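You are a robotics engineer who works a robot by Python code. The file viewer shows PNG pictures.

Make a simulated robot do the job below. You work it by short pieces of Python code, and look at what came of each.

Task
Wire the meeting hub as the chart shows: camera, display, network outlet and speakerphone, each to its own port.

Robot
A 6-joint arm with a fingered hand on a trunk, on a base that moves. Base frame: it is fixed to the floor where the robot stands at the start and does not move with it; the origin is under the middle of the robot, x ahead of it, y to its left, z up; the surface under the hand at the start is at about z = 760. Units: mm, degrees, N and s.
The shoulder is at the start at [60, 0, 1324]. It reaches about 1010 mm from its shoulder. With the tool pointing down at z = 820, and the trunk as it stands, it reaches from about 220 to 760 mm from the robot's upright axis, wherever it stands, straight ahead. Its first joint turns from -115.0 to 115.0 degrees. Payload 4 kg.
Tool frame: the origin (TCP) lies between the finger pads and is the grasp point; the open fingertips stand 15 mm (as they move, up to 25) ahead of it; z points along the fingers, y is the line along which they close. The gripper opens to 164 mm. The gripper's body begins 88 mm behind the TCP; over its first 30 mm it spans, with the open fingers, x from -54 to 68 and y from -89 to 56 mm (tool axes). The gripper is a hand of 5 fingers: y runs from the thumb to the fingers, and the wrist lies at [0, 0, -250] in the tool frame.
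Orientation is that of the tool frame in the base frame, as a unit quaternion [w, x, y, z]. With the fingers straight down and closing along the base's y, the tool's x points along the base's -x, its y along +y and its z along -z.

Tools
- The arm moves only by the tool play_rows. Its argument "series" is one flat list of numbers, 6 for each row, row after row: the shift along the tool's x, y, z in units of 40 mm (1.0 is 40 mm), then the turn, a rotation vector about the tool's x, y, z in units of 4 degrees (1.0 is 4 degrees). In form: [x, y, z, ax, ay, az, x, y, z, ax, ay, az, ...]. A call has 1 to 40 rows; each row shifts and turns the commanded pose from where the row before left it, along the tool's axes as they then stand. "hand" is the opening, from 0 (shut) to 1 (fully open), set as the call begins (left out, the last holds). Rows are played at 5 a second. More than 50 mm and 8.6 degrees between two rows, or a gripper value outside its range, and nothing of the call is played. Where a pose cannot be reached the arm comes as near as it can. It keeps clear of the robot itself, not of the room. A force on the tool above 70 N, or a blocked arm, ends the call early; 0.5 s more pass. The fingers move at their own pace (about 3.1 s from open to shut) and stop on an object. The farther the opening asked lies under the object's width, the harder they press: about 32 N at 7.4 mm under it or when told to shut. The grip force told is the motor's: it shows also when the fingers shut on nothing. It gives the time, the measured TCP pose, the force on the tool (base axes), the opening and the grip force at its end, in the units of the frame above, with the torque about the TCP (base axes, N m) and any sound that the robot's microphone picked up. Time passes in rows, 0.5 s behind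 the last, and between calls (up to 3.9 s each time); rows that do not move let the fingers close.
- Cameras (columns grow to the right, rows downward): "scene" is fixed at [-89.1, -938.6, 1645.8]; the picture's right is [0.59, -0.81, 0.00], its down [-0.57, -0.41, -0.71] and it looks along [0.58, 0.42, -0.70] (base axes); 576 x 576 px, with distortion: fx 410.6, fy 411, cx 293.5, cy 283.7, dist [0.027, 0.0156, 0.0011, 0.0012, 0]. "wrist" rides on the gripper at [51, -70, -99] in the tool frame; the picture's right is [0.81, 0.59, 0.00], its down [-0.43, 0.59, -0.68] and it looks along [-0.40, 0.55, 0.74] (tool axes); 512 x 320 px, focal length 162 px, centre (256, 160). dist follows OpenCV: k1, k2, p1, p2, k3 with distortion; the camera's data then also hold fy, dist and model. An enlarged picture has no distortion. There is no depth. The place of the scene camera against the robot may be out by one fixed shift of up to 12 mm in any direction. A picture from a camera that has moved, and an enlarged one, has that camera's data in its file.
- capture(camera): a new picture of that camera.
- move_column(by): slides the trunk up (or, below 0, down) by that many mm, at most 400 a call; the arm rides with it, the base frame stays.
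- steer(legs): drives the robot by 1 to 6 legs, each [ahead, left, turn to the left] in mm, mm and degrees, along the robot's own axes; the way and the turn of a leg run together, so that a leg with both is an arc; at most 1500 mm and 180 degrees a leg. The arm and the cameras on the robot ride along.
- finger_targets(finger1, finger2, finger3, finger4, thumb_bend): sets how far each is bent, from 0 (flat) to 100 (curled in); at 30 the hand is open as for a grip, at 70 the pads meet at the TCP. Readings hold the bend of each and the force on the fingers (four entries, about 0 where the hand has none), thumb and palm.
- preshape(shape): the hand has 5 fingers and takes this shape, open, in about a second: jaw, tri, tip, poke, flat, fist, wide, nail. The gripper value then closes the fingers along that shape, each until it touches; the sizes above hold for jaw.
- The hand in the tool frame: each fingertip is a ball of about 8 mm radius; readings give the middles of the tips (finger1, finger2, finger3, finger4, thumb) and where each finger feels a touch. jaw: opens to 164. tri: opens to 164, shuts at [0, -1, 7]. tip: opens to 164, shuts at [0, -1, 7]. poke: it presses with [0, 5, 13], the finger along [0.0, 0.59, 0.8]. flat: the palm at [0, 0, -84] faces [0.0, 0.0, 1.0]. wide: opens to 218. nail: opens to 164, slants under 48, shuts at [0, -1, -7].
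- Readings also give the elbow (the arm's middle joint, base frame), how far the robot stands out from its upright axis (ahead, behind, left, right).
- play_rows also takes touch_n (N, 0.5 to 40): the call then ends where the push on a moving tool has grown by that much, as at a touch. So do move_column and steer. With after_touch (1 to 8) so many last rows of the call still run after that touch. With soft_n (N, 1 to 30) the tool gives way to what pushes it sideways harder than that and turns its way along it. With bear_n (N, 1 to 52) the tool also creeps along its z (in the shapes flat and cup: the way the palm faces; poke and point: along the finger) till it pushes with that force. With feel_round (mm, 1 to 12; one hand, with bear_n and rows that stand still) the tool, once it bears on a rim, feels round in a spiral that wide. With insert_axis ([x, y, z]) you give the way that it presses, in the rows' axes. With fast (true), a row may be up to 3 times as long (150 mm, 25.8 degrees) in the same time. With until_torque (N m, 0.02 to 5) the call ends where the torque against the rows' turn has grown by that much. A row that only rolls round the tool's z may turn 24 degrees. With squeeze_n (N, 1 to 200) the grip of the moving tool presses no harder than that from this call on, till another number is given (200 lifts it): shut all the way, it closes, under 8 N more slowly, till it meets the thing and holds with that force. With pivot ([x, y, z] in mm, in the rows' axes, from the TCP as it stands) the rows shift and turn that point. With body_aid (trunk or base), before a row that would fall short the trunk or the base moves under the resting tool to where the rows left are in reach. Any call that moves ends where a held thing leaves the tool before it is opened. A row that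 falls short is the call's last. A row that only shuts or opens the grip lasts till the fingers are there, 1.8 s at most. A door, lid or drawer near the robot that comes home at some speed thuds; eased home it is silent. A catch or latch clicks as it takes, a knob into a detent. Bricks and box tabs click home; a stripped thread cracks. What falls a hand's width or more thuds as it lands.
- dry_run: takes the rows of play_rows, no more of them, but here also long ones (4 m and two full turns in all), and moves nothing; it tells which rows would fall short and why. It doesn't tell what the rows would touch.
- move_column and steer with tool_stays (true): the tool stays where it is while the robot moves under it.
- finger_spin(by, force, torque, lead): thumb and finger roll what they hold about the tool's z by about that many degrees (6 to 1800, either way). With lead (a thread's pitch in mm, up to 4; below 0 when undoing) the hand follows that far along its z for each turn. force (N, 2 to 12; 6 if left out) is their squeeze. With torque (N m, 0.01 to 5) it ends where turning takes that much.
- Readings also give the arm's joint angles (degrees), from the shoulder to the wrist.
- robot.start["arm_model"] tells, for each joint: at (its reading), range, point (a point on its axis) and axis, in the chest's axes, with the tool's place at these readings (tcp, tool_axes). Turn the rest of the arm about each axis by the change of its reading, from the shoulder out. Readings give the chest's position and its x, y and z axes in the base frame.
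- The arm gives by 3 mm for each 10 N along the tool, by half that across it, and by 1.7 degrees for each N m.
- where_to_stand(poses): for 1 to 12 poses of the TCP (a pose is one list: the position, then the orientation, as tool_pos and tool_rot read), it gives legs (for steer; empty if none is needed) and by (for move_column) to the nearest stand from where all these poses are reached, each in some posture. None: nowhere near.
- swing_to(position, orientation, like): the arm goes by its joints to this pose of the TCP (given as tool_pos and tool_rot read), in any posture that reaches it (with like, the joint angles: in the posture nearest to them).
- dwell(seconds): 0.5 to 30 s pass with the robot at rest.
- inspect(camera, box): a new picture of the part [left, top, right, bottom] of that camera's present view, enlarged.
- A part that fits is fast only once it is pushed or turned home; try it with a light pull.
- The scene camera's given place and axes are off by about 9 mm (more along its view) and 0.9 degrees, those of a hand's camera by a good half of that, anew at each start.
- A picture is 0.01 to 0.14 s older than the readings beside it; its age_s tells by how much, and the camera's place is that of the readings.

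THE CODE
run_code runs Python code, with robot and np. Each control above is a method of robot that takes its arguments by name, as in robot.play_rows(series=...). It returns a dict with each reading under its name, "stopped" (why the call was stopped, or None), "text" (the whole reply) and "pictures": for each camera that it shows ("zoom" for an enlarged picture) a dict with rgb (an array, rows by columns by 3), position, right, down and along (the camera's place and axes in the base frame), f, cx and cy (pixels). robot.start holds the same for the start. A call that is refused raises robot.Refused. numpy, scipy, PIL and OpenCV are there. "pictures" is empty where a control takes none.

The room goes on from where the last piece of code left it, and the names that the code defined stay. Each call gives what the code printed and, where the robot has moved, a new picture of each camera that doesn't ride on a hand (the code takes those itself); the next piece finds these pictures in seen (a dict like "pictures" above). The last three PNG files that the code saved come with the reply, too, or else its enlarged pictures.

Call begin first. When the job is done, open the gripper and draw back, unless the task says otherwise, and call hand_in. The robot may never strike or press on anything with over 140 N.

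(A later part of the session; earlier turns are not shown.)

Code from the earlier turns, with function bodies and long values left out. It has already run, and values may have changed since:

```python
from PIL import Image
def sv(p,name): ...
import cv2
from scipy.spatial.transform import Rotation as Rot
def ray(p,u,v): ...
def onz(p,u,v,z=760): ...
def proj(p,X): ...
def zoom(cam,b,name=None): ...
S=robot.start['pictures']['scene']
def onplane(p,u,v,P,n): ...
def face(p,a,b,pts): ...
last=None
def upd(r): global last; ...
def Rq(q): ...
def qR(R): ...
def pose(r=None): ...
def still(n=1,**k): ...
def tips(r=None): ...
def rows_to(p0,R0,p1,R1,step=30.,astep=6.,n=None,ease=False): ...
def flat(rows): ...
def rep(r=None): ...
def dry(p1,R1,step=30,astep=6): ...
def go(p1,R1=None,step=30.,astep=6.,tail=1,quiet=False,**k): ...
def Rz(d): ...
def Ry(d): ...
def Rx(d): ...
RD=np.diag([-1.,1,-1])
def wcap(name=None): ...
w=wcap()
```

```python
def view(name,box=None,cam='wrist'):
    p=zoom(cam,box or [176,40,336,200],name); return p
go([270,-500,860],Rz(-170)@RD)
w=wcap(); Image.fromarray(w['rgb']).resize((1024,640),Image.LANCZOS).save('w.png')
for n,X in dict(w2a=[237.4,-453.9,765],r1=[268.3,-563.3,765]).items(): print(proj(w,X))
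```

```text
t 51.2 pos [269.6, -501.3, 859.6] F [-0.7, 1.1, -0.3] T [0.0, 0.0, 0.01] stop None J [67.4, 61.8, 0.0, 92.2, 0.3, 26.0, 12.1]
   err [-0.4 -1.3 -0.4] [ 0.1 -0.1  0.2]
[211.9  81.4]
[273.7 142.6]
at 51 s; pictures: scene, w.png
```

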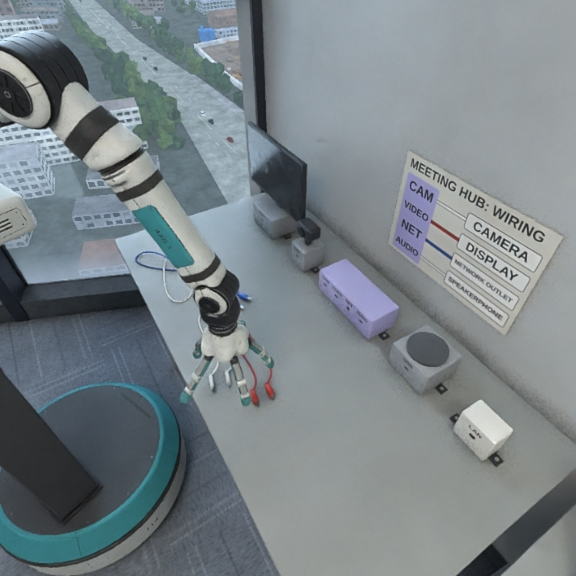

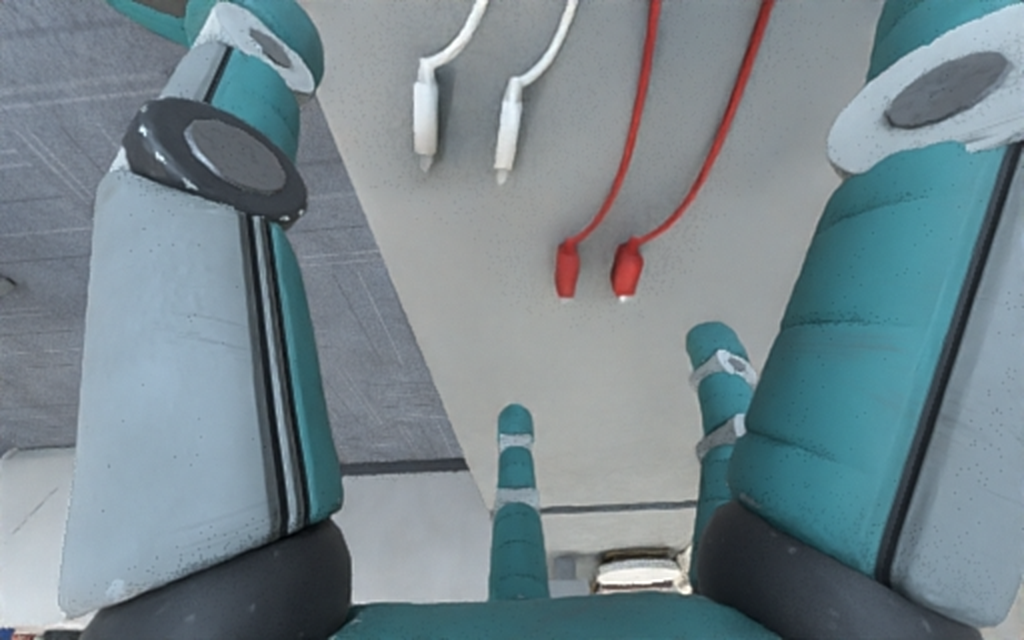

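```python
import time
PICS={}
def mosaic(l,t,nx,ny,bw=128,name=None,key=None):
    bh=bw*5//8; rows=[];p0=None
    for j in range(ny):
        row=[]
        for i in range(nx):
            p=zoom('wrist',[l+i*bw,t+j*bh,l+(i+1)*bw,t+(j+1)*bh]); row.append(p['rgb'])
            if p0 is None: p0=dict(p)
            else:
                assert abs(p['f']-p0['f'])<0.2 and abs(p['cx']+512*i-p0['cx'])<1 and abs(p['cy']+320*j-p0['cy'])<1,(p['f'],p0['f'],p['cx'],p0['cx'],p['cy'],p0['cy'])
        rows.append(np.hstack(row))
    p0['rgb']=np.vstack(rows); p0['tool']=pose(); p0['cam']='wrist'
    if name: sv(p0,name)
    if key: PICS[key]=p0
    return p0
t=time.time()
m=mosaic(190,15,2,3,80,'m.png','A1'); print(time.time()-t,{k:v for k,v in m.items() if k!='rgb'})
```

```text
11.359271049499512 {'position': array([ 306.9, -423.7,  958.4]), 'right': array([ 0.9, -0.4,  0. ]), 'down': array([-0.3, -0.7,  0.7]), 'along': array([-0.3, -0.6, -0.7]), 'f': 1034.6, 'cx': 422.4, 'cy': 928.0, 'age_s': 0.024, 'tool': (array([ 269.6, -501.3,  859.6]), array([[ 1. ,  0.2,  0. ],
       [ 0.2, -1. ,  0. ],
       [ 0. , -0. , -1. ]])), 'cam': 'wrist'}
at 51 s; pictures: m.png
```

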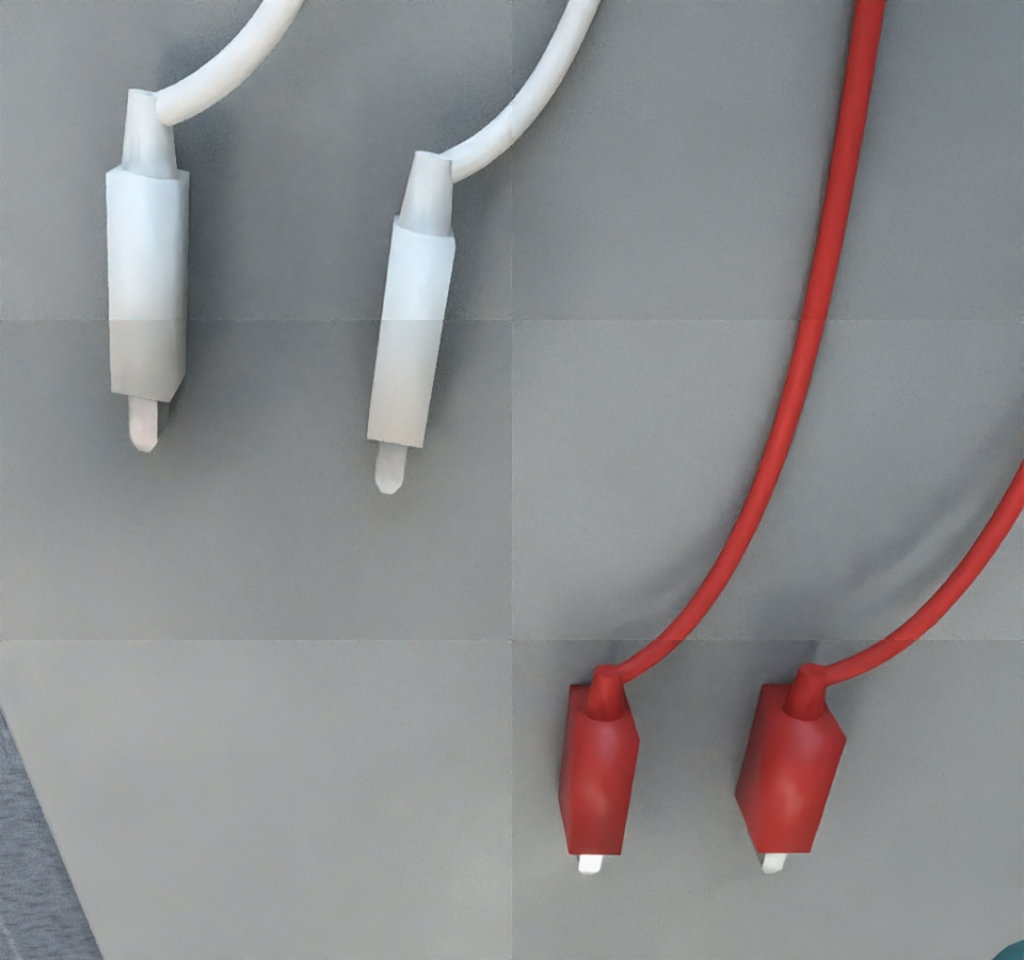

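```python
go([330,-380,960],Rz(-170)@RD,quiet=True)
go([420,-290,900],Rz(-21.5)@RD)
m=mosaic(150,20,2,2,112,'m.png','X1')
go([440,-110,900],Rz(-21.5)@RD)
m=mosaic(150,20,2,2,112,'m2.png','X2')
```

```text
t 58.1 pos [422.0, -289.0, 899.3] F [0.2, 0.0, 0.1] T [0.0, -0.02, -0.02] stop None J [38.7, 50.2, 0.0, 110.8, -0.1, 19.2, -107.4]
   err [ 2.   1.  -0.7] [0.3 0.3 0.3]
t 60.2 pos [442.0, -110.4, 900.6] F [0.2, 0.6, 0.0] T [-0.01, 0.0, 0.0] stop None J [16.2, 46.0, 0.0, 123.3, -0.5, 10.3, -83.8]
   err [ 2.  -0.4  0.6] [-0.2 -0.3 -0.5]
at 60 s; pictures: scene, m.png, m2.png
```

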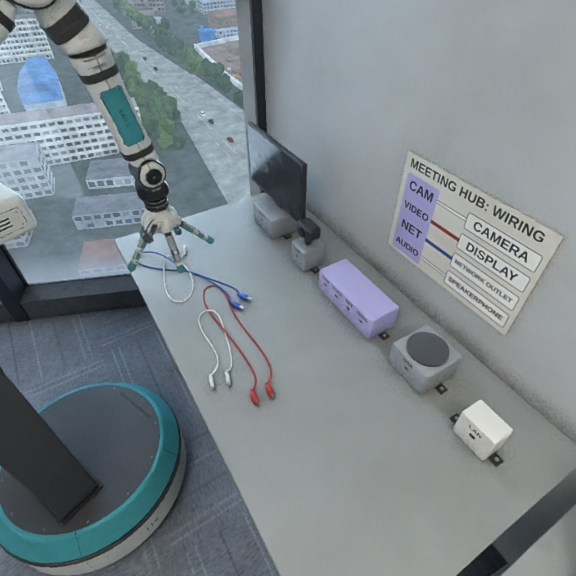

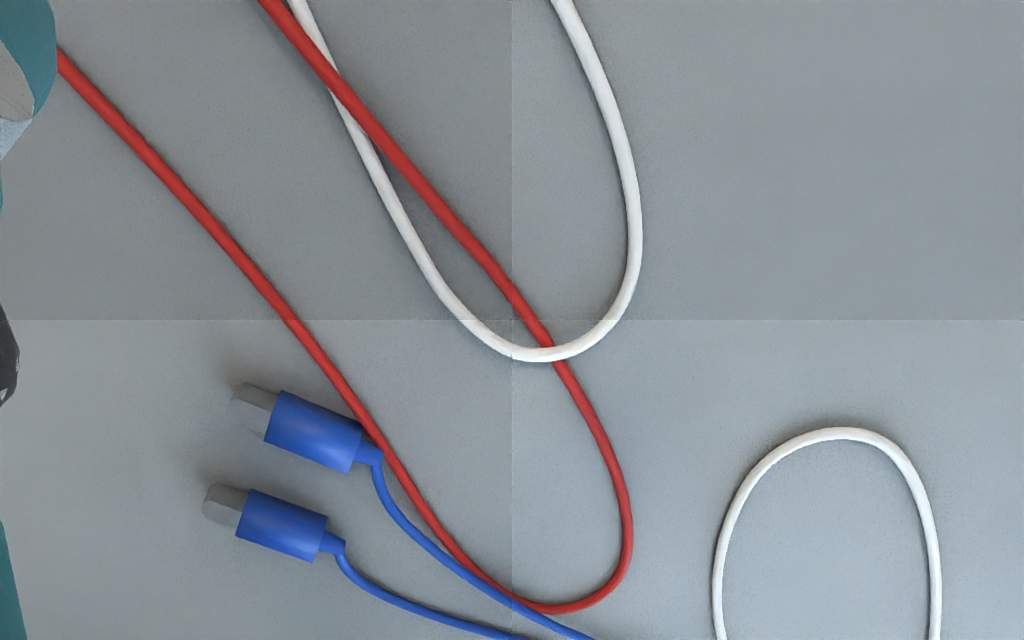

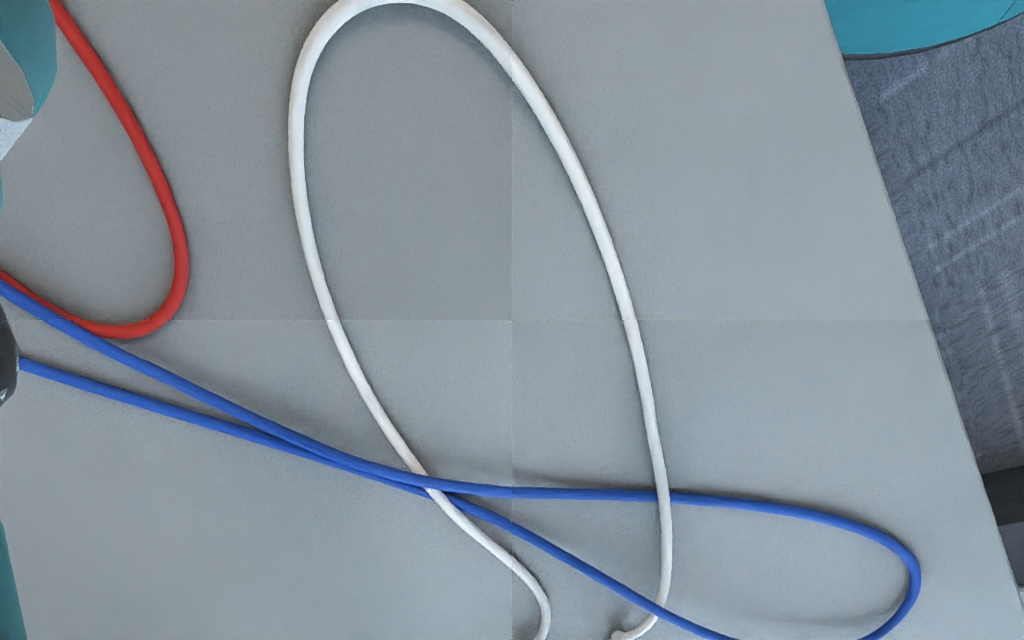

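```python
TH=-21.5
def T(u,v,z): return Rz(TH)@np.array([u,v,z],float)
def Ti(p): return Rz(-TH)@np.array(p,float)
go([440,-50,1020],Rz(-10)@RD)
upd(robot.steer(legs=[[0,0,-21.2]])); print(last['robot x, y, heading'],last['stopped'])
upd(robot.steer(legs=[[0,-230,0]])); print(last['robot x, y, heading'],last['stopped']); rep()
print(Ti(last['robot x, y, heading'][:2]+[0]), Ti(last['tool_pos']))
```

```text
t 62.0 pos [439.5, -50.9, 1019.1] F [-0.3, -0.6, 0.4] T [-0.04, 0.01, -0.03] stop None J [7.6, 25.3, 0.0, 131.5, -0.4, 23.2, -87.3]
   err [-0.5 -0.9 -0.9] [-0.2  0.  -0.1]
[3.3, 0.5, -21.8] None
[-87.3, -220.5, -21.9] None
t 65.5 pos [300.3, -426.4, 1017.8] F [-0.6, -0.4, -0.3] T [0.01, 0.02, 0.01] stop None J [7.6, 25.3, 0.0, 131.5, -0.3, 23.2, -87.3]
[  -0.4 -237.2    0. ] [ 435.7 -286.7 1017.8]
at 66 s; pictures: scene
```

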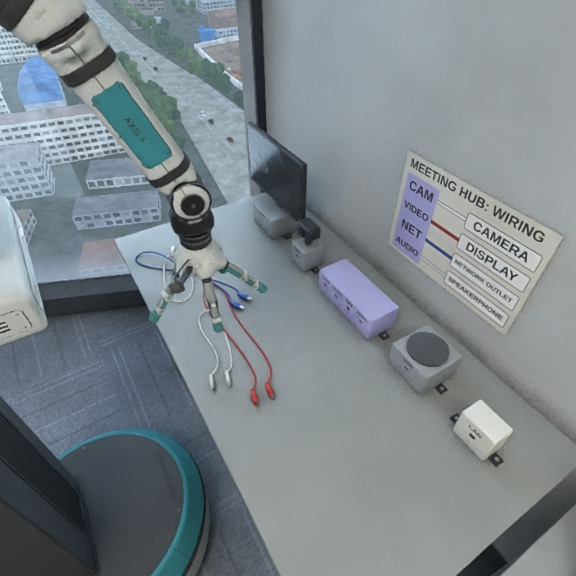

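```python
w=wcap(); p,R=pose()
CP=R.T@(w['position']-p); CA=R.T@np.array([w['right'],w['down'],w['along']]).T
print(CP,np.round(CA*1000))
def Rt(yaw=0,tilt=0,roll=0): return Rz(TH+yaw)@Rx(roll)@Ry(-tilt)@RD
def lookpose(X,R,d,px=(256,110)):
    dr=CA@np.array([(px[0]-256)/161.7,(px[1]-160)/161.7,1]); dr/=np.linalg.norm(dr)
    return np.array(X)-R@(CP+d*dr)
OPEN=np.array([[113,-37,-10],[54,73,7],[-53,72,7],[-113,-37,-10],[0,-90,7]])
X=T(798,-320,800)
views=[(-54,10,0,270,(256,130)),(-54,25,-10,250,(256,100)),(0,25,0,280,(256,130)),(-100,0,15,280,(256,140)),(-20,35,10,300,(300,80)),(-54,0,0,340,(210,150)),(-80,0,30,280,(280,70))]
for y,t,r,d,px in views:
    R=Rt(y,t,r); p=lookpose(X,R,d,px)
    print((y,t,r),Ti(p),'cam',Ti(p+R@CP),'tips',[tuple(np.round(Ti(p+R@f))[[0,2]].astype(int).tolist()) for f in OPEN]); print('   ',dry(p,R).split('\n')[0])
```

```text
[  50.4  -68.2 -100.2] [[ 809. -434. -396.]
 [ 587.  595.  548.]
 [  -2. -676.  737.]]
(-54, 10, 0) [ 726.7 -303.6  920.9] cam [ 632.1 -289.5 1010.9] tips [(630, 911), (755, 905), (816, 923), (761, 950), (655, 914)]
    every row is in reach
(-54, 25, -10) [ 772.5 -264.7  916.7] cam [ 676.2 -225.9  997. ] tips [(675, 885), (800, 875), (862, 920), (809, 979), (702, 926)]
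    every row is in reach
(0, 25, 0) [ 707.  -372.3  908.9] cam [ 619.  -440.5  978.4] tips [(600, 870), (661, 880), (758, 925), (805, 966), (710, 903)]
    every row is in reach
(-100, 0, 15) [ 712.6 -259.6  906.9] cam [ 631. -194.  986.] tips [(694, 907), (793, 919), (774, 919), (655, 907), (629, 877)]
    every row is in reach
(-20, 35, 10) [ 723.7 -368.3  972.1] cam [ 604.7 -406.3 1012.6] tips [(622, 910), (713, 949), (791, 1009), (788, 1038), (697, 951)]
    would fall short: row 10, 11 (row 10: joint 6 at its end (1 is at the shoulder); short by 26.0 mm and 4.0 degrees; another posture of the arm reaches the last pose; with body_aid the robot looks for a place from which the rows are in reach)
(-54, 0, 0) [ 676.9 -228.5  954.2] cam [ 592.1 -227.8 1054.4] tips [(581, 964), (704, 947), (766, 947), (713, 964), (604, 947)]
    every row is in reach
(-80, 0, 30) [ 716.9 -377.   944.2] cam [ 600.7 -346.4  996.9] tips [(661, 934), (773, 975), (791, 974), (700, 934), (644, 893)]
    every row is in reach
at 66 s; pictures: scene
```

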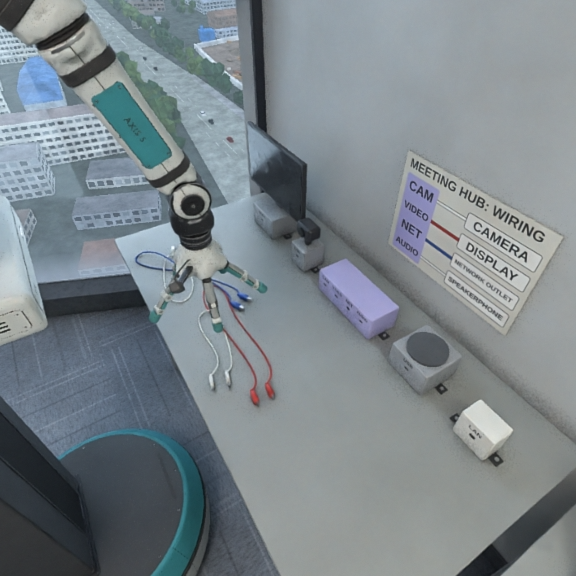

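```python
y,t,r,d,px=views[0]; R=Rt(y,t,r); p=lookpose(X,R,d,px)
go(p,R,tail=4)
w=wcap('w.png'); c=proj(w,X); print(c)
m=mosaic(int(c[0])-96,int(c[1])-45,2,1,96,'m.png','C0')
```

```text
t 68.6 pos [565.8, -547.8, 924.2] F [0.41, -0.09, -0.11] T [-0.02, 0.0, 0.03] stop None J [2.7, 65.0, 0.0, 71.5, -12.9, 37.8, -29.4]
   err [0.9 1.  3.3] [-0.1  0.4 -0. ]
[256.5 130.2]
at 69 s; pictures: scene, w.png, m.png
```

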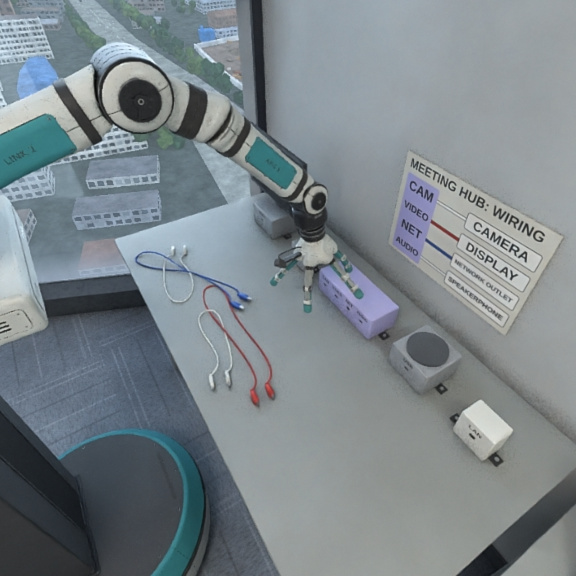

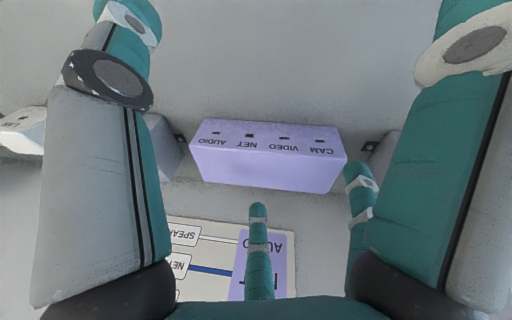

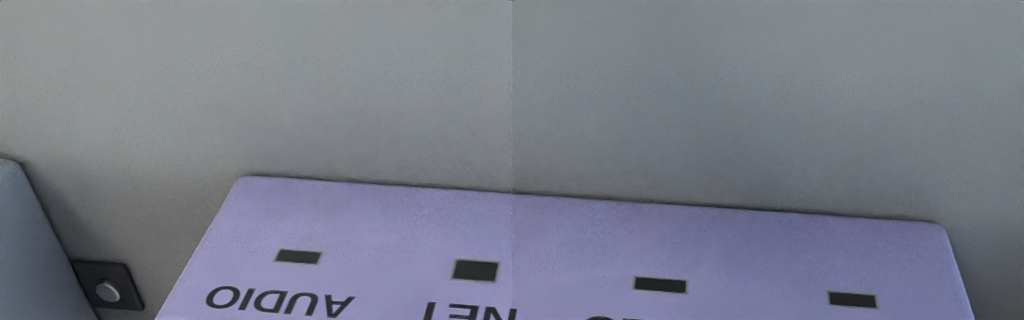

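```python
from scipy import ndimage as ndi
def blobs(p,c,rad=70,amin=120,amax=20000):
    g=p['rgb'].astype(float).mean(2); H,W=g.shape
    x0,y0=int(max(0,c[0]-rad)),int(max(0,c[1]-rad)); sub=g[y0:int(c[1]+rad),x0:int(c[0]+rad)]
    if sub.size<100: return []
    lo=np.percentile(sub,1); hi=np.median(sub); th=lo+0.4*(hi-lo)
    lab,n=ndi.label(ndi.gaussian_filter(g,0.7)<th); out=[]
    for i,sl in enumerate(ndi.find_objects(lab)):
        mk=lab[sl]==i+1; a=mk.sum()
        if a<amin or a>amax: continue
        ys,xs=np.nonzero(mk); xs=xs+sl[1].start; ys=ys+sl[0].start
        if xs.min()==0 or ys.min()==0 or xs.max()==W-1 or ys.max()==H-1: continue
        pts=np.stack([xs,ys],1).astype(np.int32); hull=cv2.convexHull(pts); ha=cv2.contourArea(hull)+cv2.arcLength(hull,True)/2
        cc=np.array([xs.mean()+.5,ys.mean()+.5])
        if a/ha>0.88 and np.linalg.norm(cc-c)<rad: out.append((np.linalg.norm(cc-c),cc,a,pts))
    return sorted(out,key=lambda x:x[0])
PORT={}
for n,c in dict(AUDIO=(298,257),NET=(476,271),VIDEO=(660,285),CAM=(852,300)).items():
    b=blobs(m,np.array(c))[0]; PORT[n]=onz(m,*b[1],799); print(n,b[1],b[2],Ti(PORT[n]))
def zoomat(X,cam='wrist',w=None,size=86,name=None):
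    w=w or (wcap() if cam=='wrist' else S); c=proj(w,X)
    if cam=='wrist':
        bw=size;bh=size*5/8; l=np.clip(c[0]-bw/2,0,512-bw);t=np.clip(c[1]-bh/2,0,320-bh)
    else:
        bw=bh=size; l=np.clip(c[0]-bw/2,0,576-bw);t=np.clip(c[1]-bh/2,0,576-bh)
    p=dict(zoom(cam,[l,t,l+bw,t+bh],name)); p['tool']=pose(); p['cam']=cam; return p
OBS=[]
def obsports(names,tag):
    w=wcap(); ims=[]
    for n in names:
        p=zoomat(PORT[n],w=w,size=88); c=proj(p,PORT[n]); b=blobs(p,c,rad=75); im=p['rgb'].copy()
        cv2.drawMarker(im,tuple(int(x) for x in c),(255,255,0),0,10)
        if b:
            OBS.append(dict(n=n,tag=tag,p={k:v for k,v in p.items() if k!='rgb'},uv=b[0][1],pts=b[0][3])); cv2.drawMarker(im,tuple(int(x) for x in b[0][1]),(255,0,0),0,10)
        ims.append(im[60:260,128:384])
    return np.hstack(ims)
HUB=['AUDIO','NET','VIDEO','CAM']
X=np.mean([PORT[n] for n in HUB],0)
rows=[obsports(HUB,0)]
for i in [1,2,3,5,6]:
    y,t,r,d,px=views[i]; R=Rt(y,t,r); p=lookpose(X,R,d,px)
    go(p,R,tail=4); rows.append(obsports(HUB,i))
Image.fromarray(np.vstack(rows)).save('a.png')
```

```text
AUDIO [298.4 256.9] 478 [ 813.  -392.7  799. ]
NET [475.7 270.7] 793 [ 812.1 -333.   799. ]
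VIDEO [660.9 285.1] 614 [ 811.3 -273.5  799. ]
CAM [852.4 300. ] 573 [ 810.4 -214.8  799. ]
t 70.9 pos [640.6, -518.8, 916.0] F [0.02, -0.09, 0.1] T [0.01, 0.0, -0.02] stop None J [-7.9, 79.0, 0.0, 48.1, -33.5, 53.5, -10.2]
   err [0.  0.3 0.3] [ 0.3 -0.3  0. ]
t 74.8 pos [540.7, -596.7, 906.5] F [0.09, -0.2, 0.07] T [-0.02, 0.01, 0.03] stop None J [12.1, 61.0, 0.0, 88.0, 39.8, 8.1, -140.8]
   err [ 0.5 -1.5 -1.4] [-0.2 -0.1 -0. ]
t 79.1 pos [586.1, -490.9, 904.9] F [0.19, 0.11, -0.03] T [-0.01, -0.03, 0.01] stop None J [-0.5, 62.6, 0.0, 81.0, -7.0, 21.9, 16.0]
   err [-0.6  1.4 -1. ] [0.  0.3 0.4]
t 81.6 pos [564.8, -449.5, 955.2] F [-0.15, -0.05, -0.24] T [0.01, 0.0, 0.0] stop None J [-2.1, 59.1, 0.0, 77.4, 0.3, 43.2, -34.1]
   err [-0.   0.8  2. ] [ 0.  -0.3 -0.4]
t 83.9 pos [546.9, -604.6, 943.1] F [0.18, -0.3, 0.14] T [-0.02, -0.01, -0.01] stop None J [15.0, 57.6, 0.0, 89.8, 67.8, 13.4, -89.8]
   err [-0.8 -1.4 -0.1] [0.  0.2 0.2]
at 84 s; pictures: scene, a.png
```

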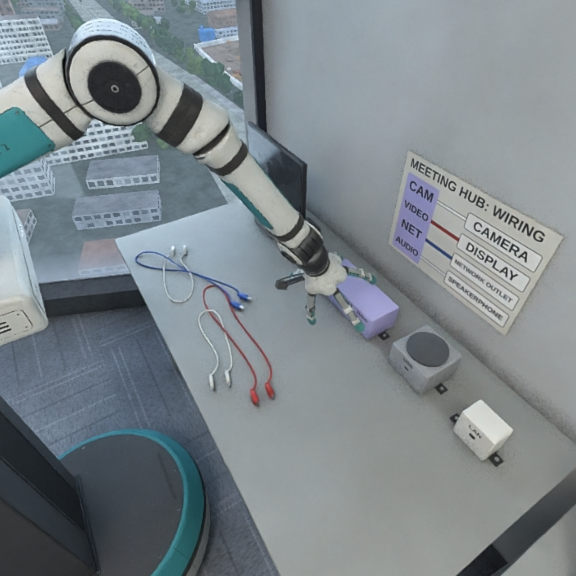

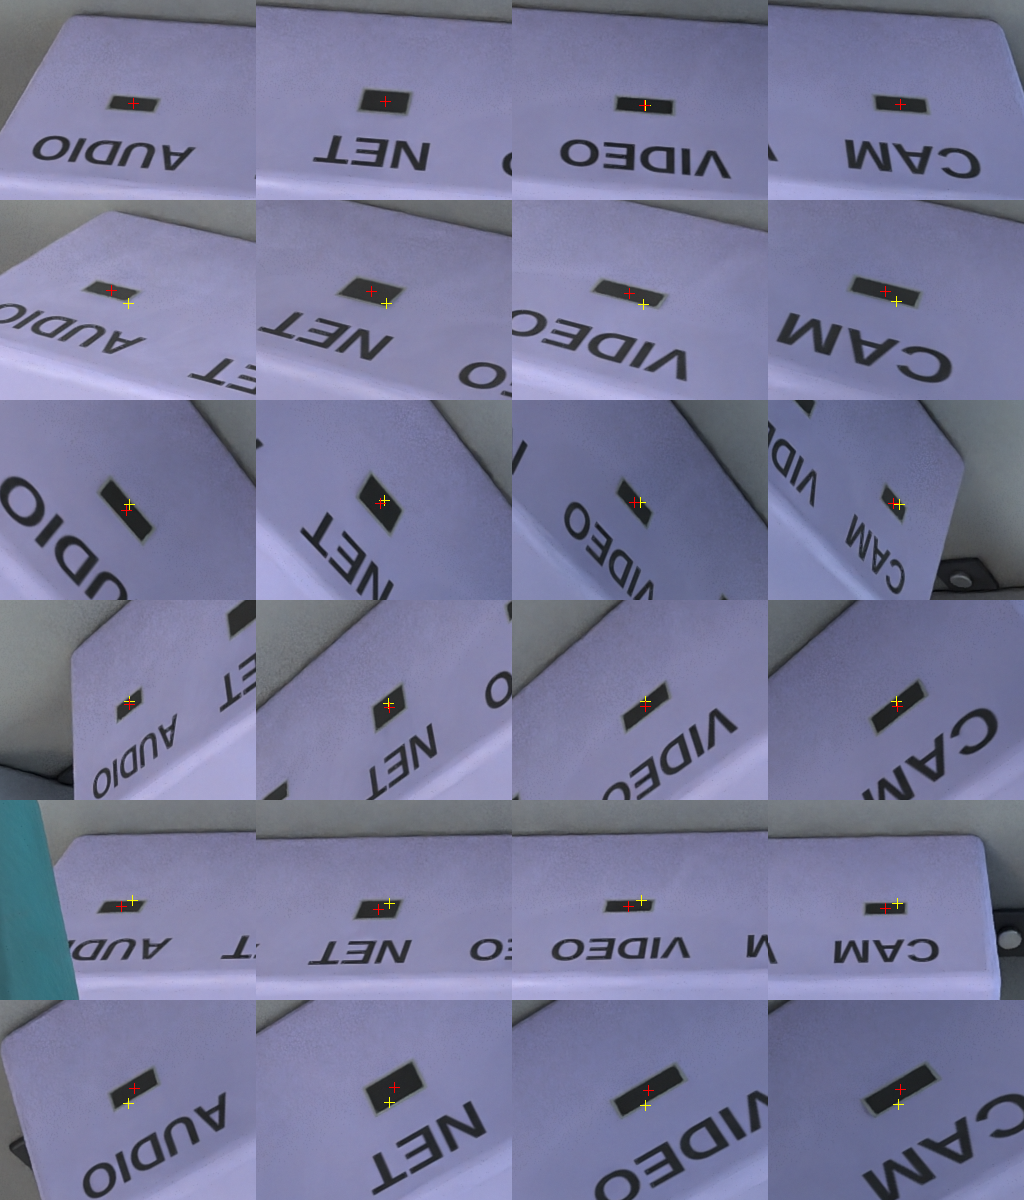

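```python
from scipy.optimize import least_squares
def corr(p,d,e=None):
    A=np.array([p['right'],p['down'],p['along']]).T
    q=dict(p); pos=p['position']+A@d[:3]; A2=A@Rot.from_rotvec(np.radians(d[3:6])).as_matrix()
    if e is not None: pos=pos+e[:3]; A2=Rot.from_rotvec(np.radians(e[3:])).as_matrix()@A2
    q['position']=pos; q['right'],q['down'],q['along']=A2.T; return q
def ba(OBS,sp=0.7,sa=0.15):
    names=sorted({o['n'] for o in OBS}); tags=sorted({o['tag'] for o in OBS},key=str)
    def res(x):
        d=x[:6]; P=x[6:6+3*len(names)].reshape(-1,3); E=x[6+3*len(names):].reshape(-1,6); r=[]
        for o in OBS:
            r+=list((proj(corr(o['p'],d,E[tags.index(o['tag'])]),P[names.index(o['n'])])-o['uv'])/0.7)
        return np.concatenate([r,d[:3]/4,d[3:]/0.5,(E[:,:3]/sp).ravel(),(E[:,3:]/sa).ravel()])
    x0=np.concatenate([np.zeros(6),np.ravel([PORT[n] for n in names]),np.zeros(6*len(tags))])
    s=least_squares(res,x0); x=s.x; cov=np.linalg.inv(s.jac.T@s.jac); sd=np.sqrt(np.diag(cov))
    print('cost',2*s.cost,'n',2*len(OBS),'d',np.round(x[:6],2).tolist(),'sd',np.round(sd[:6],2).tolist())
    P=x[6:6+3*len(names)].reshape(-1,3)
    for i,n in enumerate(names): print(n,Ti(P[i]),sd[6+3*i:9+3*i])
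    print(np.round(x[6+3*len(names):].reshape(-1,6),2).tolist())
    return x[:6],dict(zip(names,P))
DC,PP=ba(OBS)
for o in OBS[::4]:
    p,R=o['p']['tool']; A=np.array([o['p']['right'],o['p']['down'],o['p']['along']]).T
    print(R.T@(o['p']['position']-p),np.degrees(Rot.from_matrix(CA.T@R.T@A).as_rotvec()).round(2).tolist())
```

```text
cost 10.331832908358987 n 48 d [-0.95, 1.82, 7.17, -0.04, 0.19, 0.6] sd [1.27, 1.22, 1.74, 0.18, 0.24, 0.32]
AUDIO [ 810.7 -388.4  805.1] [1.1 1.  1.6]
CAM [ 811.  -218.2  804.4] [1.  1.  1.8]
NET [ 810.8 -331.6  804.9] [0.9 0.9 1.6]
VIDEO [ 810.8 -274.9  804.7] [0.9 0.9 1.6]
[[0.11, -0.34, -0.37, -0.03, 0.03, -0.01], [0.04, -0.15, -0.35, 0.02, 0.01, 0.03], [0.27, 0.01, -0.07, 0.01, -0.03, -0.05], [-0.15, 0.24, 0.08, -0.01, 0.03, 0.01], [-0.08, 0.12, -0.1, 0.06, 0.02, -0.04], [-0.19, 0.11, 0.81, -0.01, -0.09, 0.04]]
[ 50.7 -70.5 -97.8] [-0.19, -0.02, -0.03]
[ 51.5 -69.  -98.5] [-0.19, -0.34, -0.1]
[ 50.8 -68.4 -99.2] [-0.03, -0.11, -0.04]
[ 50.7 -69.2 -99.1] [-0.05, -0.32, -0.05]
[ 51.  -70.3 -97.7] [0.02, 0.01, -0.16]
[ 49.6 -68.5 -97.2] [0.03, -0.21, -0.11]
at 84 s; pictures: none, as the robot has not moved
```

```python
PORT.update(PP)
_wcap=wcap; _zoom=zoom
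def wcap(name=None):
    p=corr(_wcap(name),DC); p['tool']=pose(); return p
def zoom(cam,b,name=None):
    p=_zoom(cam,b,name); return corr(p,DC) if cam=='wrist' else p
go(T(600,-250,1000),Rt(-30,0,0),quiet=True)
Xw=T(515,205,772)
R=Rt(-70,0,0); p=lookpose(Xw,R,210,(256,90)); print(Ti(p),dry(p+[0,0,60],R))
go(p+[0,0,80],R,quiet=True); go(p,R,tail=4)
w=wcap('w.png'); c=proj(w,Xw); print(c)
m=mosaic(int(c[0])-80,int(c[1])-50,2,2,80,'m.png','W1')
```

```text
[530.  199.5 870.2] every row is in reach
fingertips at the last pose, as now bent (base frame): [[534.0, 104.0, 944.0], [641.0, 43.0, 926.0], [639.0, -63.0, 925.0], [527.0, -121.0, 942.0], [477.0, -6.0, 925.0]]
t 92.5 pos [566.2, -5.9, 870.7] F [-0.01, 0.06, -0.13] T [0.01, 0.0, -0.02] stop None J [-43.0, 70.4, 0.0, 69.3, -0.2, 40.0, 23.0]
   err [-0.   2.8  0.5] [-0.2 -0.3 -0.2]
[255.1  86.9]
at 93 s; pictures: scene, w.png, m.png
```

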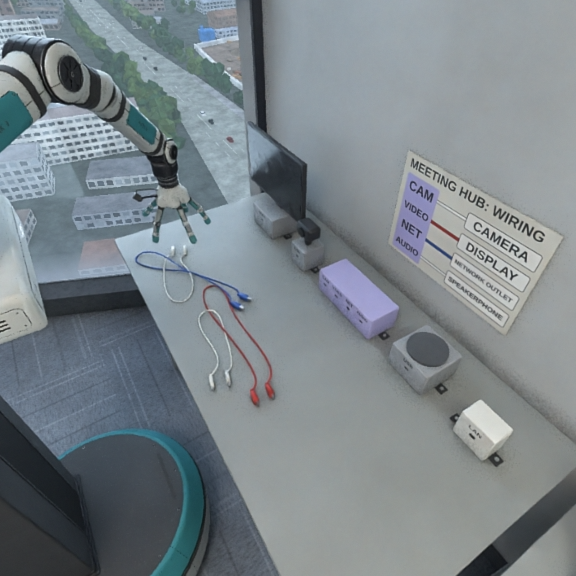

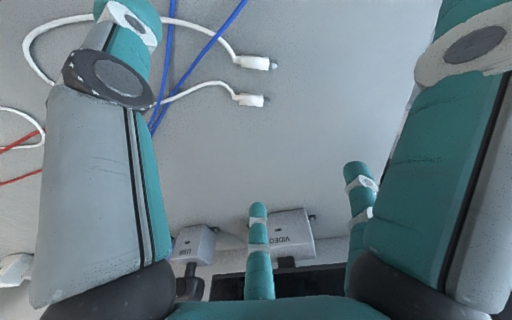

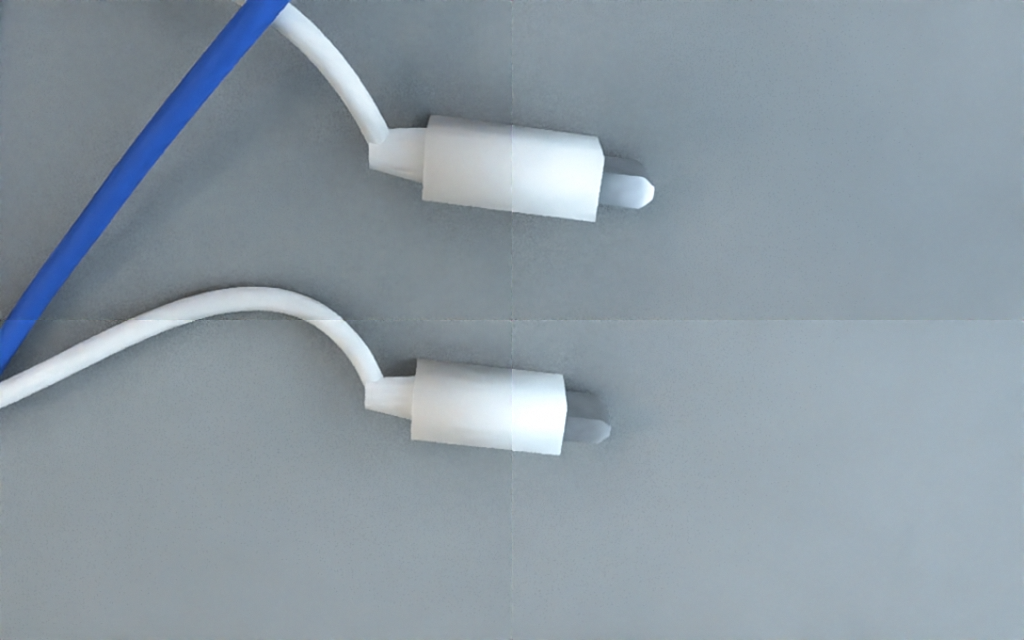

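```python
R=Rt(20,0,0); p=lookpose(Xw,R,190,(256,110)); print(Ti(p),dry(p,R).split('\n')[0])
go(p,R,tail=4)
w=wcap(); c=proj(w,Xw); print(c)
m=mosaic(int(c[0])-80,int(c[1])-50,2,2,80,'m2.png','W2')
R=Rt(-160,0,0); p=lookpose(Xw,R,190,(256,100)); print(Ti(p),dry(p,R).split('\n')[0])
go(p,R,tail=4)
w=wcap(); c=proj(w,Xw); print(c)
m=mosaic(int(c[0])-80,int(c[1])-50,2,2,80,'m3.png','W3')
```

```text
[517.  207.9 843.5] every row is in reach
t 96.6 pos [556.1, 2.2, 842.8] F [0.09, 0.24, 0.13] T [-0.01, 0.0, -0.02] stop None J [-44.0, 73.8, 0.0, 67.3, -0.2, 39.2, -66.2]
   err [-1.2 -1.8 -0.7] [-0.5  0.2  0. ]
[257.  110.1]
[510.3 192.8 847.7] would fall short: row 19, 20, 21, 22, 23, 24, 25, 26, 27, 28, 29, 30 (row 19: joint 6 at its end (1 is at the shoulder); short by 1.0 mm and 7.0 degrees; another posture of the arm reaches the last pose; with body_aid the robot looks for a place from which the rows are in reach)
t 100.8 pos [549.8, -3.2, 847.1] F [0.6, 0.0, 0.5] T [-0.02, 0.01, 0.04] stop None J [-44.1, 72.0, 0.0, 70.7, -1.2, 37.1, -172.7]
  >> out of reach, approached as far as the arm can: row 19 (row 19: joint 6 at its end (1 is at the shoulder); short by 1.0 mm and 7.0 degrees)
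   err [ 4.3  4.4 -0.6] [ -0.3  -0.7 -72.7]
[251.4 108.3]
at 101 s; pictures: scene, m2.png, m3.png
```

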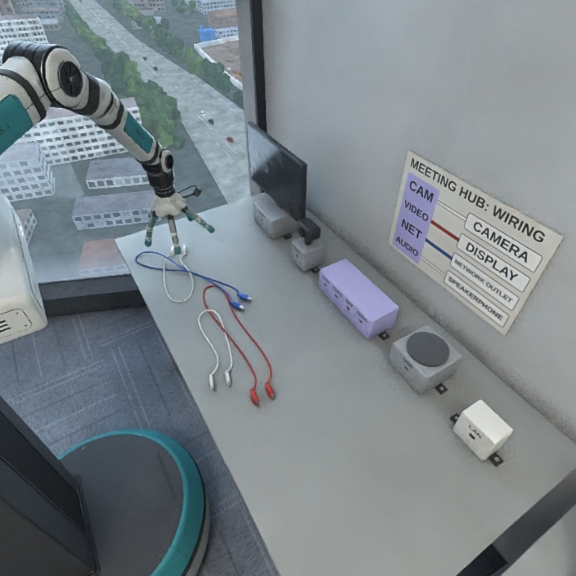

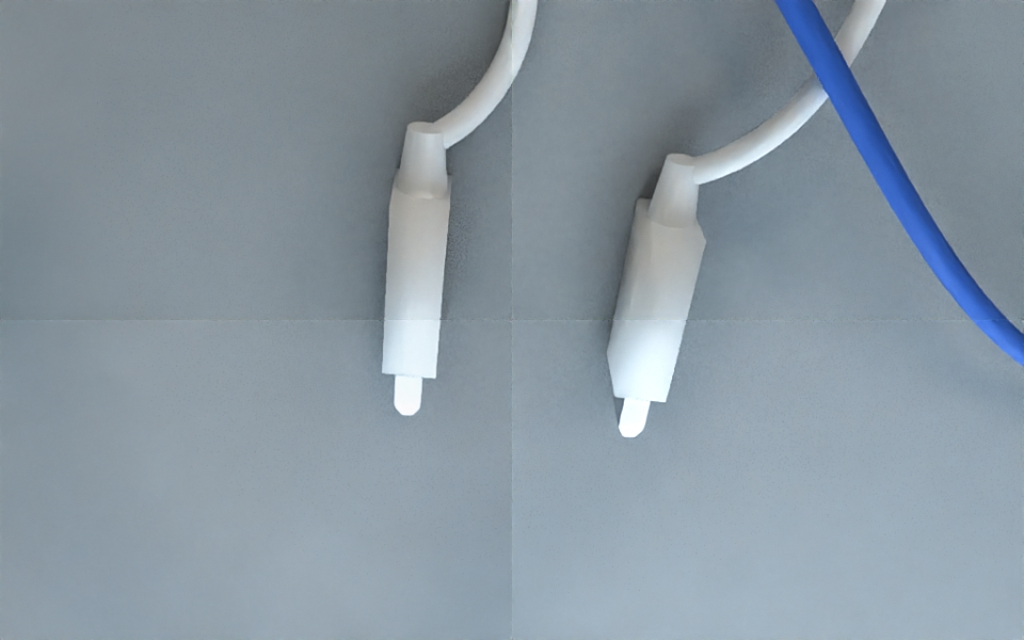

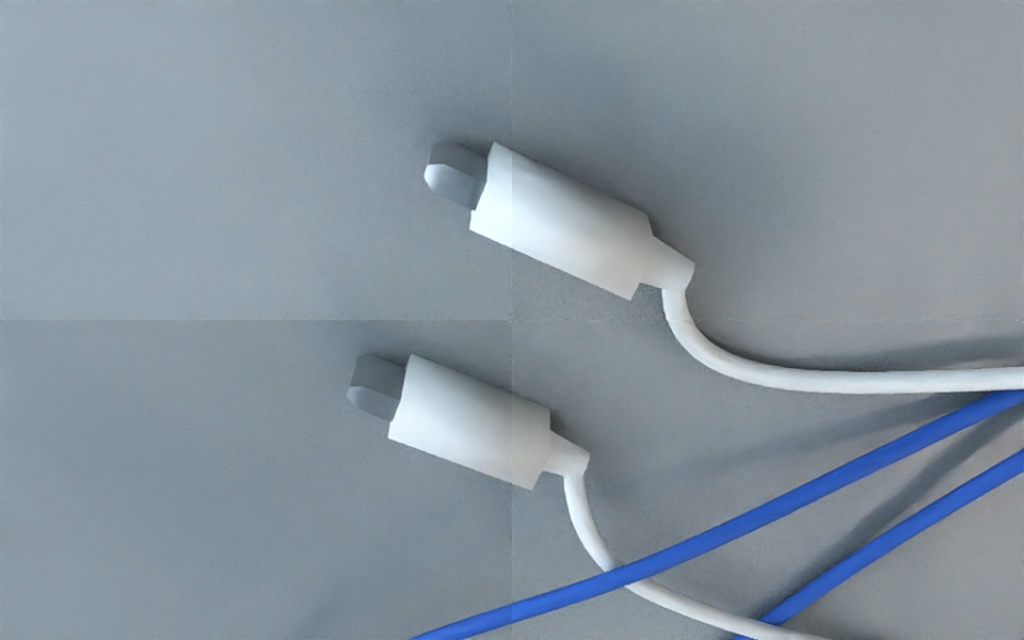

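```python
_go=go
def go(p1,R1=None,step=30.,astep=6.,**k):
    p0,R0=pose(); R1=R0 if R1 is None else R1
    rows=rows_to(p0,R0,np.array(p1,float),R1,step,astep)
    if np.linalg.norm(np.array(p1)-p0)>25 or Rot.from_matrix(R0.T@R1).magnitude()>0.1:
        t=robot.dry_run(series=flat(rows_to(p0,R0,np.array(p1,float),R1,n=min(40,len(rows)))))['text']
        if not t.startswith('every row'): raise RuntimeError(t)
    return _go(p1,R1,step,astep,**k)
# (plug, pic, front(1)/rear(0), left(+1)/right(-1), top(+1)/bottom(-1), u, v)
C=[(0,'W1',0,1,-1,430,116),(0,'W1',1,1,-1,598,136),(0,'W1',1,1,1,604,160),(0,'W1',1,-1,1,596,222),(0,'W1',0,-1,1,422,200),
(1,'W1',0,1,-1,417,359),(1,'W1',1,1,-1,562,374),(1,'W1',1,1,1,567,412),(1,'W1',1,-1,1,561,456),(1,'W1',0,-1,1,411,439),
(1,'W2',1,-1,1,382,373),(1,'W2',1,1,1,436,378),(0,'W2',1,-1,1,614,397),(0,'W2',1,1,1,666,402),(0,'W2',0,1,1,706,242),(0,'W2',0,-1,-1,637,199),(0,'W2',1,-1,-1,607,355),
(1,'W3',1,-1,-1,494,142),(1,'W3',0,-1,-1,648,213),(1,'W3',0,1,1,631,299),(1,'W3',1,1,1,469,228),(0,'W3',1,-1,-1,411,354),(0,'W3',0,-1,-1,550,409),(0,'W3',0,1,1,531,489),(0,'W3',1,1,1,388,436)]
def res(x):
    L,W,Th,z=x[:4]; r=[]; E=x[10:].reshape(3,3)
    for k,pc,f,s,h,u,v in C:
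        uu,vv,yaw=x[4+3*k:7+3*k]
        Xp=T(uu,vv,z)+Rz(TH+yaw)@np.array([0 if f else -L,s*Th/2,(h+1)*W/2])+E[int(pc[1])-1]
        r+=list(proj(PICS[pc],Xp)-[u,v])
    return np.concatenate([r,E.ravel()/0.5])
s=least_squares(res,[32,17,9,764,495,220,75,535,210,75]+[0]*9); print(s.x,np.sqrt(np.mean(s.fun**2)))
```

```text
[ 28.9  16.2   9.2 757.4 497.8 225.5  67.1 535.5 209.3  66.9   0.3  -0.8  -0.2  -0.8  -0.1  -0.1   0.5   0.9   0.3] 0.839118836471134
at 101 s; pictures: none, as the robot has not moved
```

```python
PL={'w1a':s.x[4:7].copy(),'w1b':s.x[7:10].copy()}
c0=corr(PICS['C0'],DC); nA=Rz(TH)@np.array([1.,0,0])
for uv in [(260,176),(600,198),(920,221),(298.4,256.9),(852.4,300)]: print(Ti(onplane(c0,*uv,PORT['NET'],nA)))
go(T(520,200,900),Rt(0,0,0),quiet=True)
# tuck fingers 4 then 1
def tuck(first='finger4'):
    second='finger1' if first=='finger4' else 'finger4'
    upd(robot.preshape(shape='tip')); still(6,hand=0.6)
    upd(robot.finger_targets(**{first:100})); still(12)
    upd(robot.finger_targets(**{second:100})); still(14); tips()
tuck()
upd(robot.finger_targets(finger2=63,finger3=63,thumb_bend=63)); still(4); tips()
w=wcap('w.png')
```

```text
[ 810.8 -414.7  763.5]
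[ 810.8 -295.5  762.5]
[ 810.8 -191.2  762.9]
[ 810.8 -388.   805.2]
[ 810.8 -217.8  804.9]
w 57.7 F 0.0 bend [90.0, 46.0, 46.0, 100.0, 46.0] 
   tips [[-14.0, 5.2, -27.7], [34.0, 45.2, 6.5], [-33.1, 45.6, 6.4], [20.8, 8.0, -51.7], [-0.7, -57.2, 6.6]] ff [0.0, 0.0, 0.0, 0.1, 0.1, 0.1]
w 32.6 F 0.0 bend [90.0, 63.0, 63.0, 100.0, 63.0] 
   tips [[-14.7, 5.5, -29.1], [13.3, 18.8, 6.9], [-12.5, 17.8, 7.7], [20.8, 8.0, -51.7], [-0.9, -21.6, 7.5]] ff [0.0, 0.0, 0.0, 0.0, 0.0, 0.0]
at 120 s; pictures: scene, w.png
```

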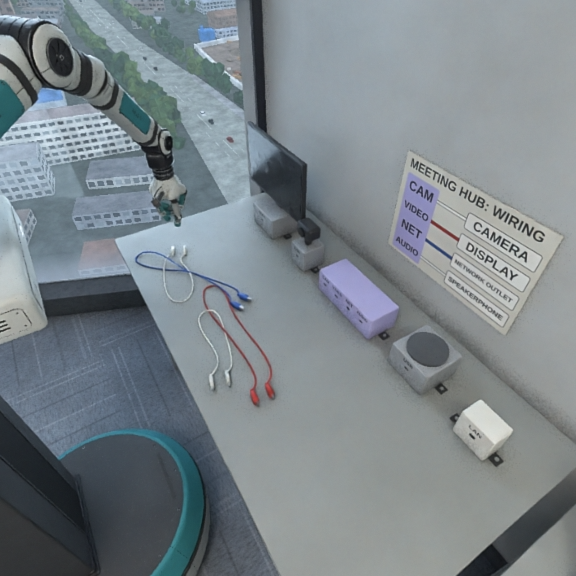

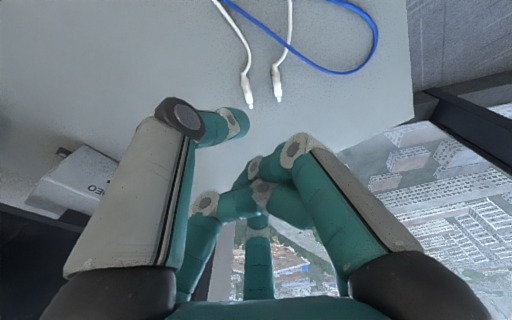

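```python
def campose():
    w=_wcap(); w=w if 'tool' not in w else w
    A=np.array([w['right'],w['down'],w['along']]).T; R=A@CA0.T; return w['position']-R@CP0,R
CA0=np.mean([o['p']['tool'][1].T@np.array([o['p']['right'],o['p']['down'],o['p']['along']]).T for o in OBS[::4]],0); U,_,Vt=np.linalg.svd(CA0); CA0=U@Vt
CP0=np.mean([o['p']['tool'][1].T@(o['p']['position']-o['p']['tool'][0]) for o in OBS[::4]],0); print(CP0)
def touch(dirv,dist,n=2,step=1.0,back=0):
    p0,R0=pose(); dirv=np.array(dirv,float)/np.linalg.norm(dirv)
    rows=rows_to(p0,R0,p0+dirv*dist,R0,n=int(min(40,np.ceil(dist/step))))
    upd(robot.play_rows(series=flat(rows),touch_n=n)); rep(); return last
for uv in [(600,150),(700,-150)]:
    go(T(*uv,840),Rt(),quiet=True); go(T(*uv,792),Rt(),tail=3)
    touch([0,0,-1],26,2); tips(); print(campose()[0]); still(3); rep(); print(campose()[0])
    go(T(*uv,840),Rt(),quiet=True)
print(last['text'])
```

```text
[ 50.7 -69.3 -98.3]
t 123.0 pos [613.4, -80.3, 791.3] F [0.13, 0.03, -0.05] T [-0.02, -0.05, 0.01] stop None J [-35.6, 85.4, 0.0, 51.7, -0.4, 42.6, -54.5]
   err [ 0.2  0.  -0.7] [-0.3 -0.2  0.1]
t 127.3 pos [613.1, -81.6, 775.1] F [0.2, -0.3, 1.0] T [-0.01, -0.06, 0.02] stop stopped in row 19: the force on the tool changed by as much as was asked; the commanded pose now lies on the row's line, as far along as the tool got J [-35.7, 88.3, 0.0, 48.3, -0.4, 43.0, -54.5]
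w 28.7 F 0.1 bend [90.0, 64.0, 63.0, 100.0, 63.0] 
   tips [[-14.7, 5.5, -29.1], [13.1, 17.3, 6.4], [-12.5, 17.8, 7.7], [20.8, 8.0, -51.7], [0.1, -19.5, 4.1]] ff [0.0, 0.0, 0.1, 0.0, 0.0, 0.0]
[613.2 -80.  775.9]
t 128.2 pos [613.3, -81.4, 775.4] F [0.03, -0.01, -0.05] T [-0.04, -0.02, 0.01] stop None J [-35.7, 88.3, 0.0, 48.3, -0.4, 43.1, -54.4]
[613.3 -80.  776.2]
t 133.0 pos [598.1, -396.4, 792.8] F [0.45, -0.16, -0.26] T [-0.01, 0.01, 0.01] stop None J [-7.6, 82.8, 0.0, 57.1, 0.2, 39.6, -82.4]
   err [ 1.8 -0.3  0.8] [-0.  -0.2 -0.5]
t 137.6 pos [597.7, -396.9, 775.7] F [0.0, -0.3, 0.0] T [-0.03, 0.01, 0.01] stop stopped in row 20: the force on the tool changed by as much as was asked; the commanded pose now lies on the row's line, as far along as the tool got J [-7.6, 85.6, 0.0, 54.4, 0.2, 39.6, -82.5]
w 31.6 F 0.4 bend [90.0, 63.0, 63.0, 100.0, 64.0] 
   tips [[-14.7, 5.5, -29.1], [12.6, 17.7, 6.0], [-13.9, 18.2, 5.8], [20.8, 8.0, -51.7], [-0.4, -20.8, 6.2]] ff [0.1, 0.3, 0.0, 0.0, 0.4, 0.0]
[ 597.6 -395.5  775.3]
t 138.2 pos [597.5, -397.0, 775.7] F [-0.1, -0.1, 0.79] T [0.02, -0.02, -0.01] stop stopped in row 2: the held thing left the tool; the commanded pose is now the measured one J [-7.6, 85.6, 0.0, 54.4, 0.2, 39.6, -82.5]
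[ 597.5 -395.5  775.2]
time_s: 139.4
tool_pos: [596.9, -396.7, 839.7]
tool_rot: [0.002, 0.187, 0.982, 0.0]
ft_force: [0.6, 0.3, -0.3]
wrist_torque: [0.01, -0.02, -0.02]
grip_width: 31.2
gripper_force: 0.2
shape: fingers
bend: [90.0, 63.0, 63.0, 100.0, 64.0]
finger forces: [0.0, 0.0, 0.1, 0.1, 0.0, 0.0]
fingertips: [[-14.7, 5.5, -29.1], [13.2, 18.3, 6.8], [-13.9, 18.2, 5.8], [20.8, 8.0, -51.7], [-0.1, -21.7, 5.7]]
joint angles: [-7.6, 75.5, 0.0, 64.0, 0.1, 40.0, -82.9]
elbow: [310.9, -324.1, 1376.8]
joints allow a turn about the tool's z of: [250.0, -90.0]
trunk travel left (down, up): [-852.0, 138.0]
robot x, y, heading: [-87.3, -220.6, -21.9]
stands out: [760.0, 331.0, 316.0, 317.0]
chest position: [-83.2, -215.3, 1323.5]
chest axes: [[0.9279, -0.3728, -0.0024], [0.3728, 0.9279, -0.0012], [0.0027, 0.0002, 1.0]]
at 139 s; pictures: scene
```

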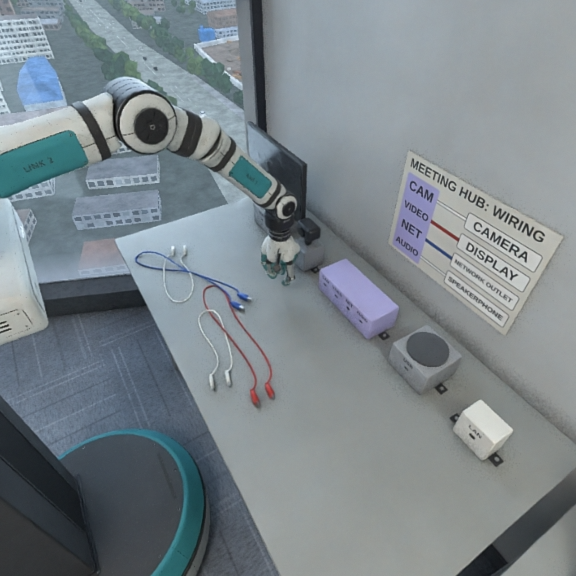

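```python
def uncorr(p,d):
    A2=np.array([p['right'],p['down'],p['along']]).T; A=A2@Rot.from_rotvec(np.radians(d[3:6])).as_matrix().T
    q=dict(p); q['position']=p['position']-A@d[:3]; q['right'],q['down'],q['along']=A.T; return q
RAW={k:uncorr(PICS[k],DC) for k in ['W1','W2','W3']}
tags=sorted({o['tag'] for o in OBS})
def res(x):
    d=x[:6]; P=x[6:18].reshape(4,3); L,W,Th,z=x[18:22]; E=x[28:].reshape(-1,6); r=[]
    for o in OBS: r+=list((proj(corr(o['p'],d,E[tags.index(o['tag'])]),P[HUB.index(o['n'])])-o['uv'])/0.5)
    for k,pc,f,s_,h,u,v in C:
        uu,vv,yaw=x[22+3*k:25+3*k]
        Xp=T(uu,vv,z)+Rz(TH+yaw)@np.array([0 if f else -L,s_*Th/2,(h+1)*W/2])
        r+=list((proj(corr(RAW[pc],d,E[5+int(pc[1])]),Xp)-[u,v])/1.0)
    return np.concatenate([r,d[:3]/4,d[3:]/0.5,(E[:,:3]/0.5).ravel(),(E[:,3:]/0.1).ravel(),[(z-761)/0.7]])
s=least_squares(res,np.concatenate([DC,np.ravel([PORT[n] for n in HUB]),[28,16,9,761],PL['w1a'],PL['w1b'],np.zeros(54)]))
x=s.x; sd=np.sqrt(np.diag(np.linalg.inv(s.jac.T@s.jac)))
print(2*s.cost,x[:6].round(2).tolist(),sd[:6].round(2).tolist()); print([Ti(q) for q in x[6:18].reshape(4,3)],sd[6:9]); print(x[18:28]); print(x[28:].reshape(-1,6).round(2).tolist())
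```

```text
56.25083356600054 [-0.92, 2.46, 7.71, -0.06, 0.16, 0.79] [0.61, 0.74, 1.25, 0.12, 0.16, 0.22]
[array([ 810.7, -388. ,  805.8]), array([ 810.9, -331.4,  805.7]), array([ 811.1, -274.9,  805.6]), array([ 811.3, -218.4,  805.5])] [0.7 0.6 1. ]
[ 28.4  15.9   9.1 760.6 498.2 225.1  66.9 535.4 209.1  66.7]
[[-0.02, -0.27, -0.34, -0.02, 0.04, -0.0], [-0.21, -0.31, -0.28, -0.01, 0.04, 0.0], [0.32, -0.22, 0.02, -0.01, -0.04, -0.08], [0.01, 0.41, 0.09, 0.01, 0.0, 0.03], [-0.02, 0.04, -0.09, 0.03, 0.0, -0.04], [-0.09, 0.35, 0.6, 0.02, -0.06, 0.06], [-0.32, 0.35, 0.15, 0.02, -0.01, -0.02], [0.85, 0.15, 0.2, 0.03, -0.1, -0.03], [-0.53, -0.5, -0.15, -0.04, 0.02, 0.06]]
at 139 s; pictures: none, as the robot has not moved
```

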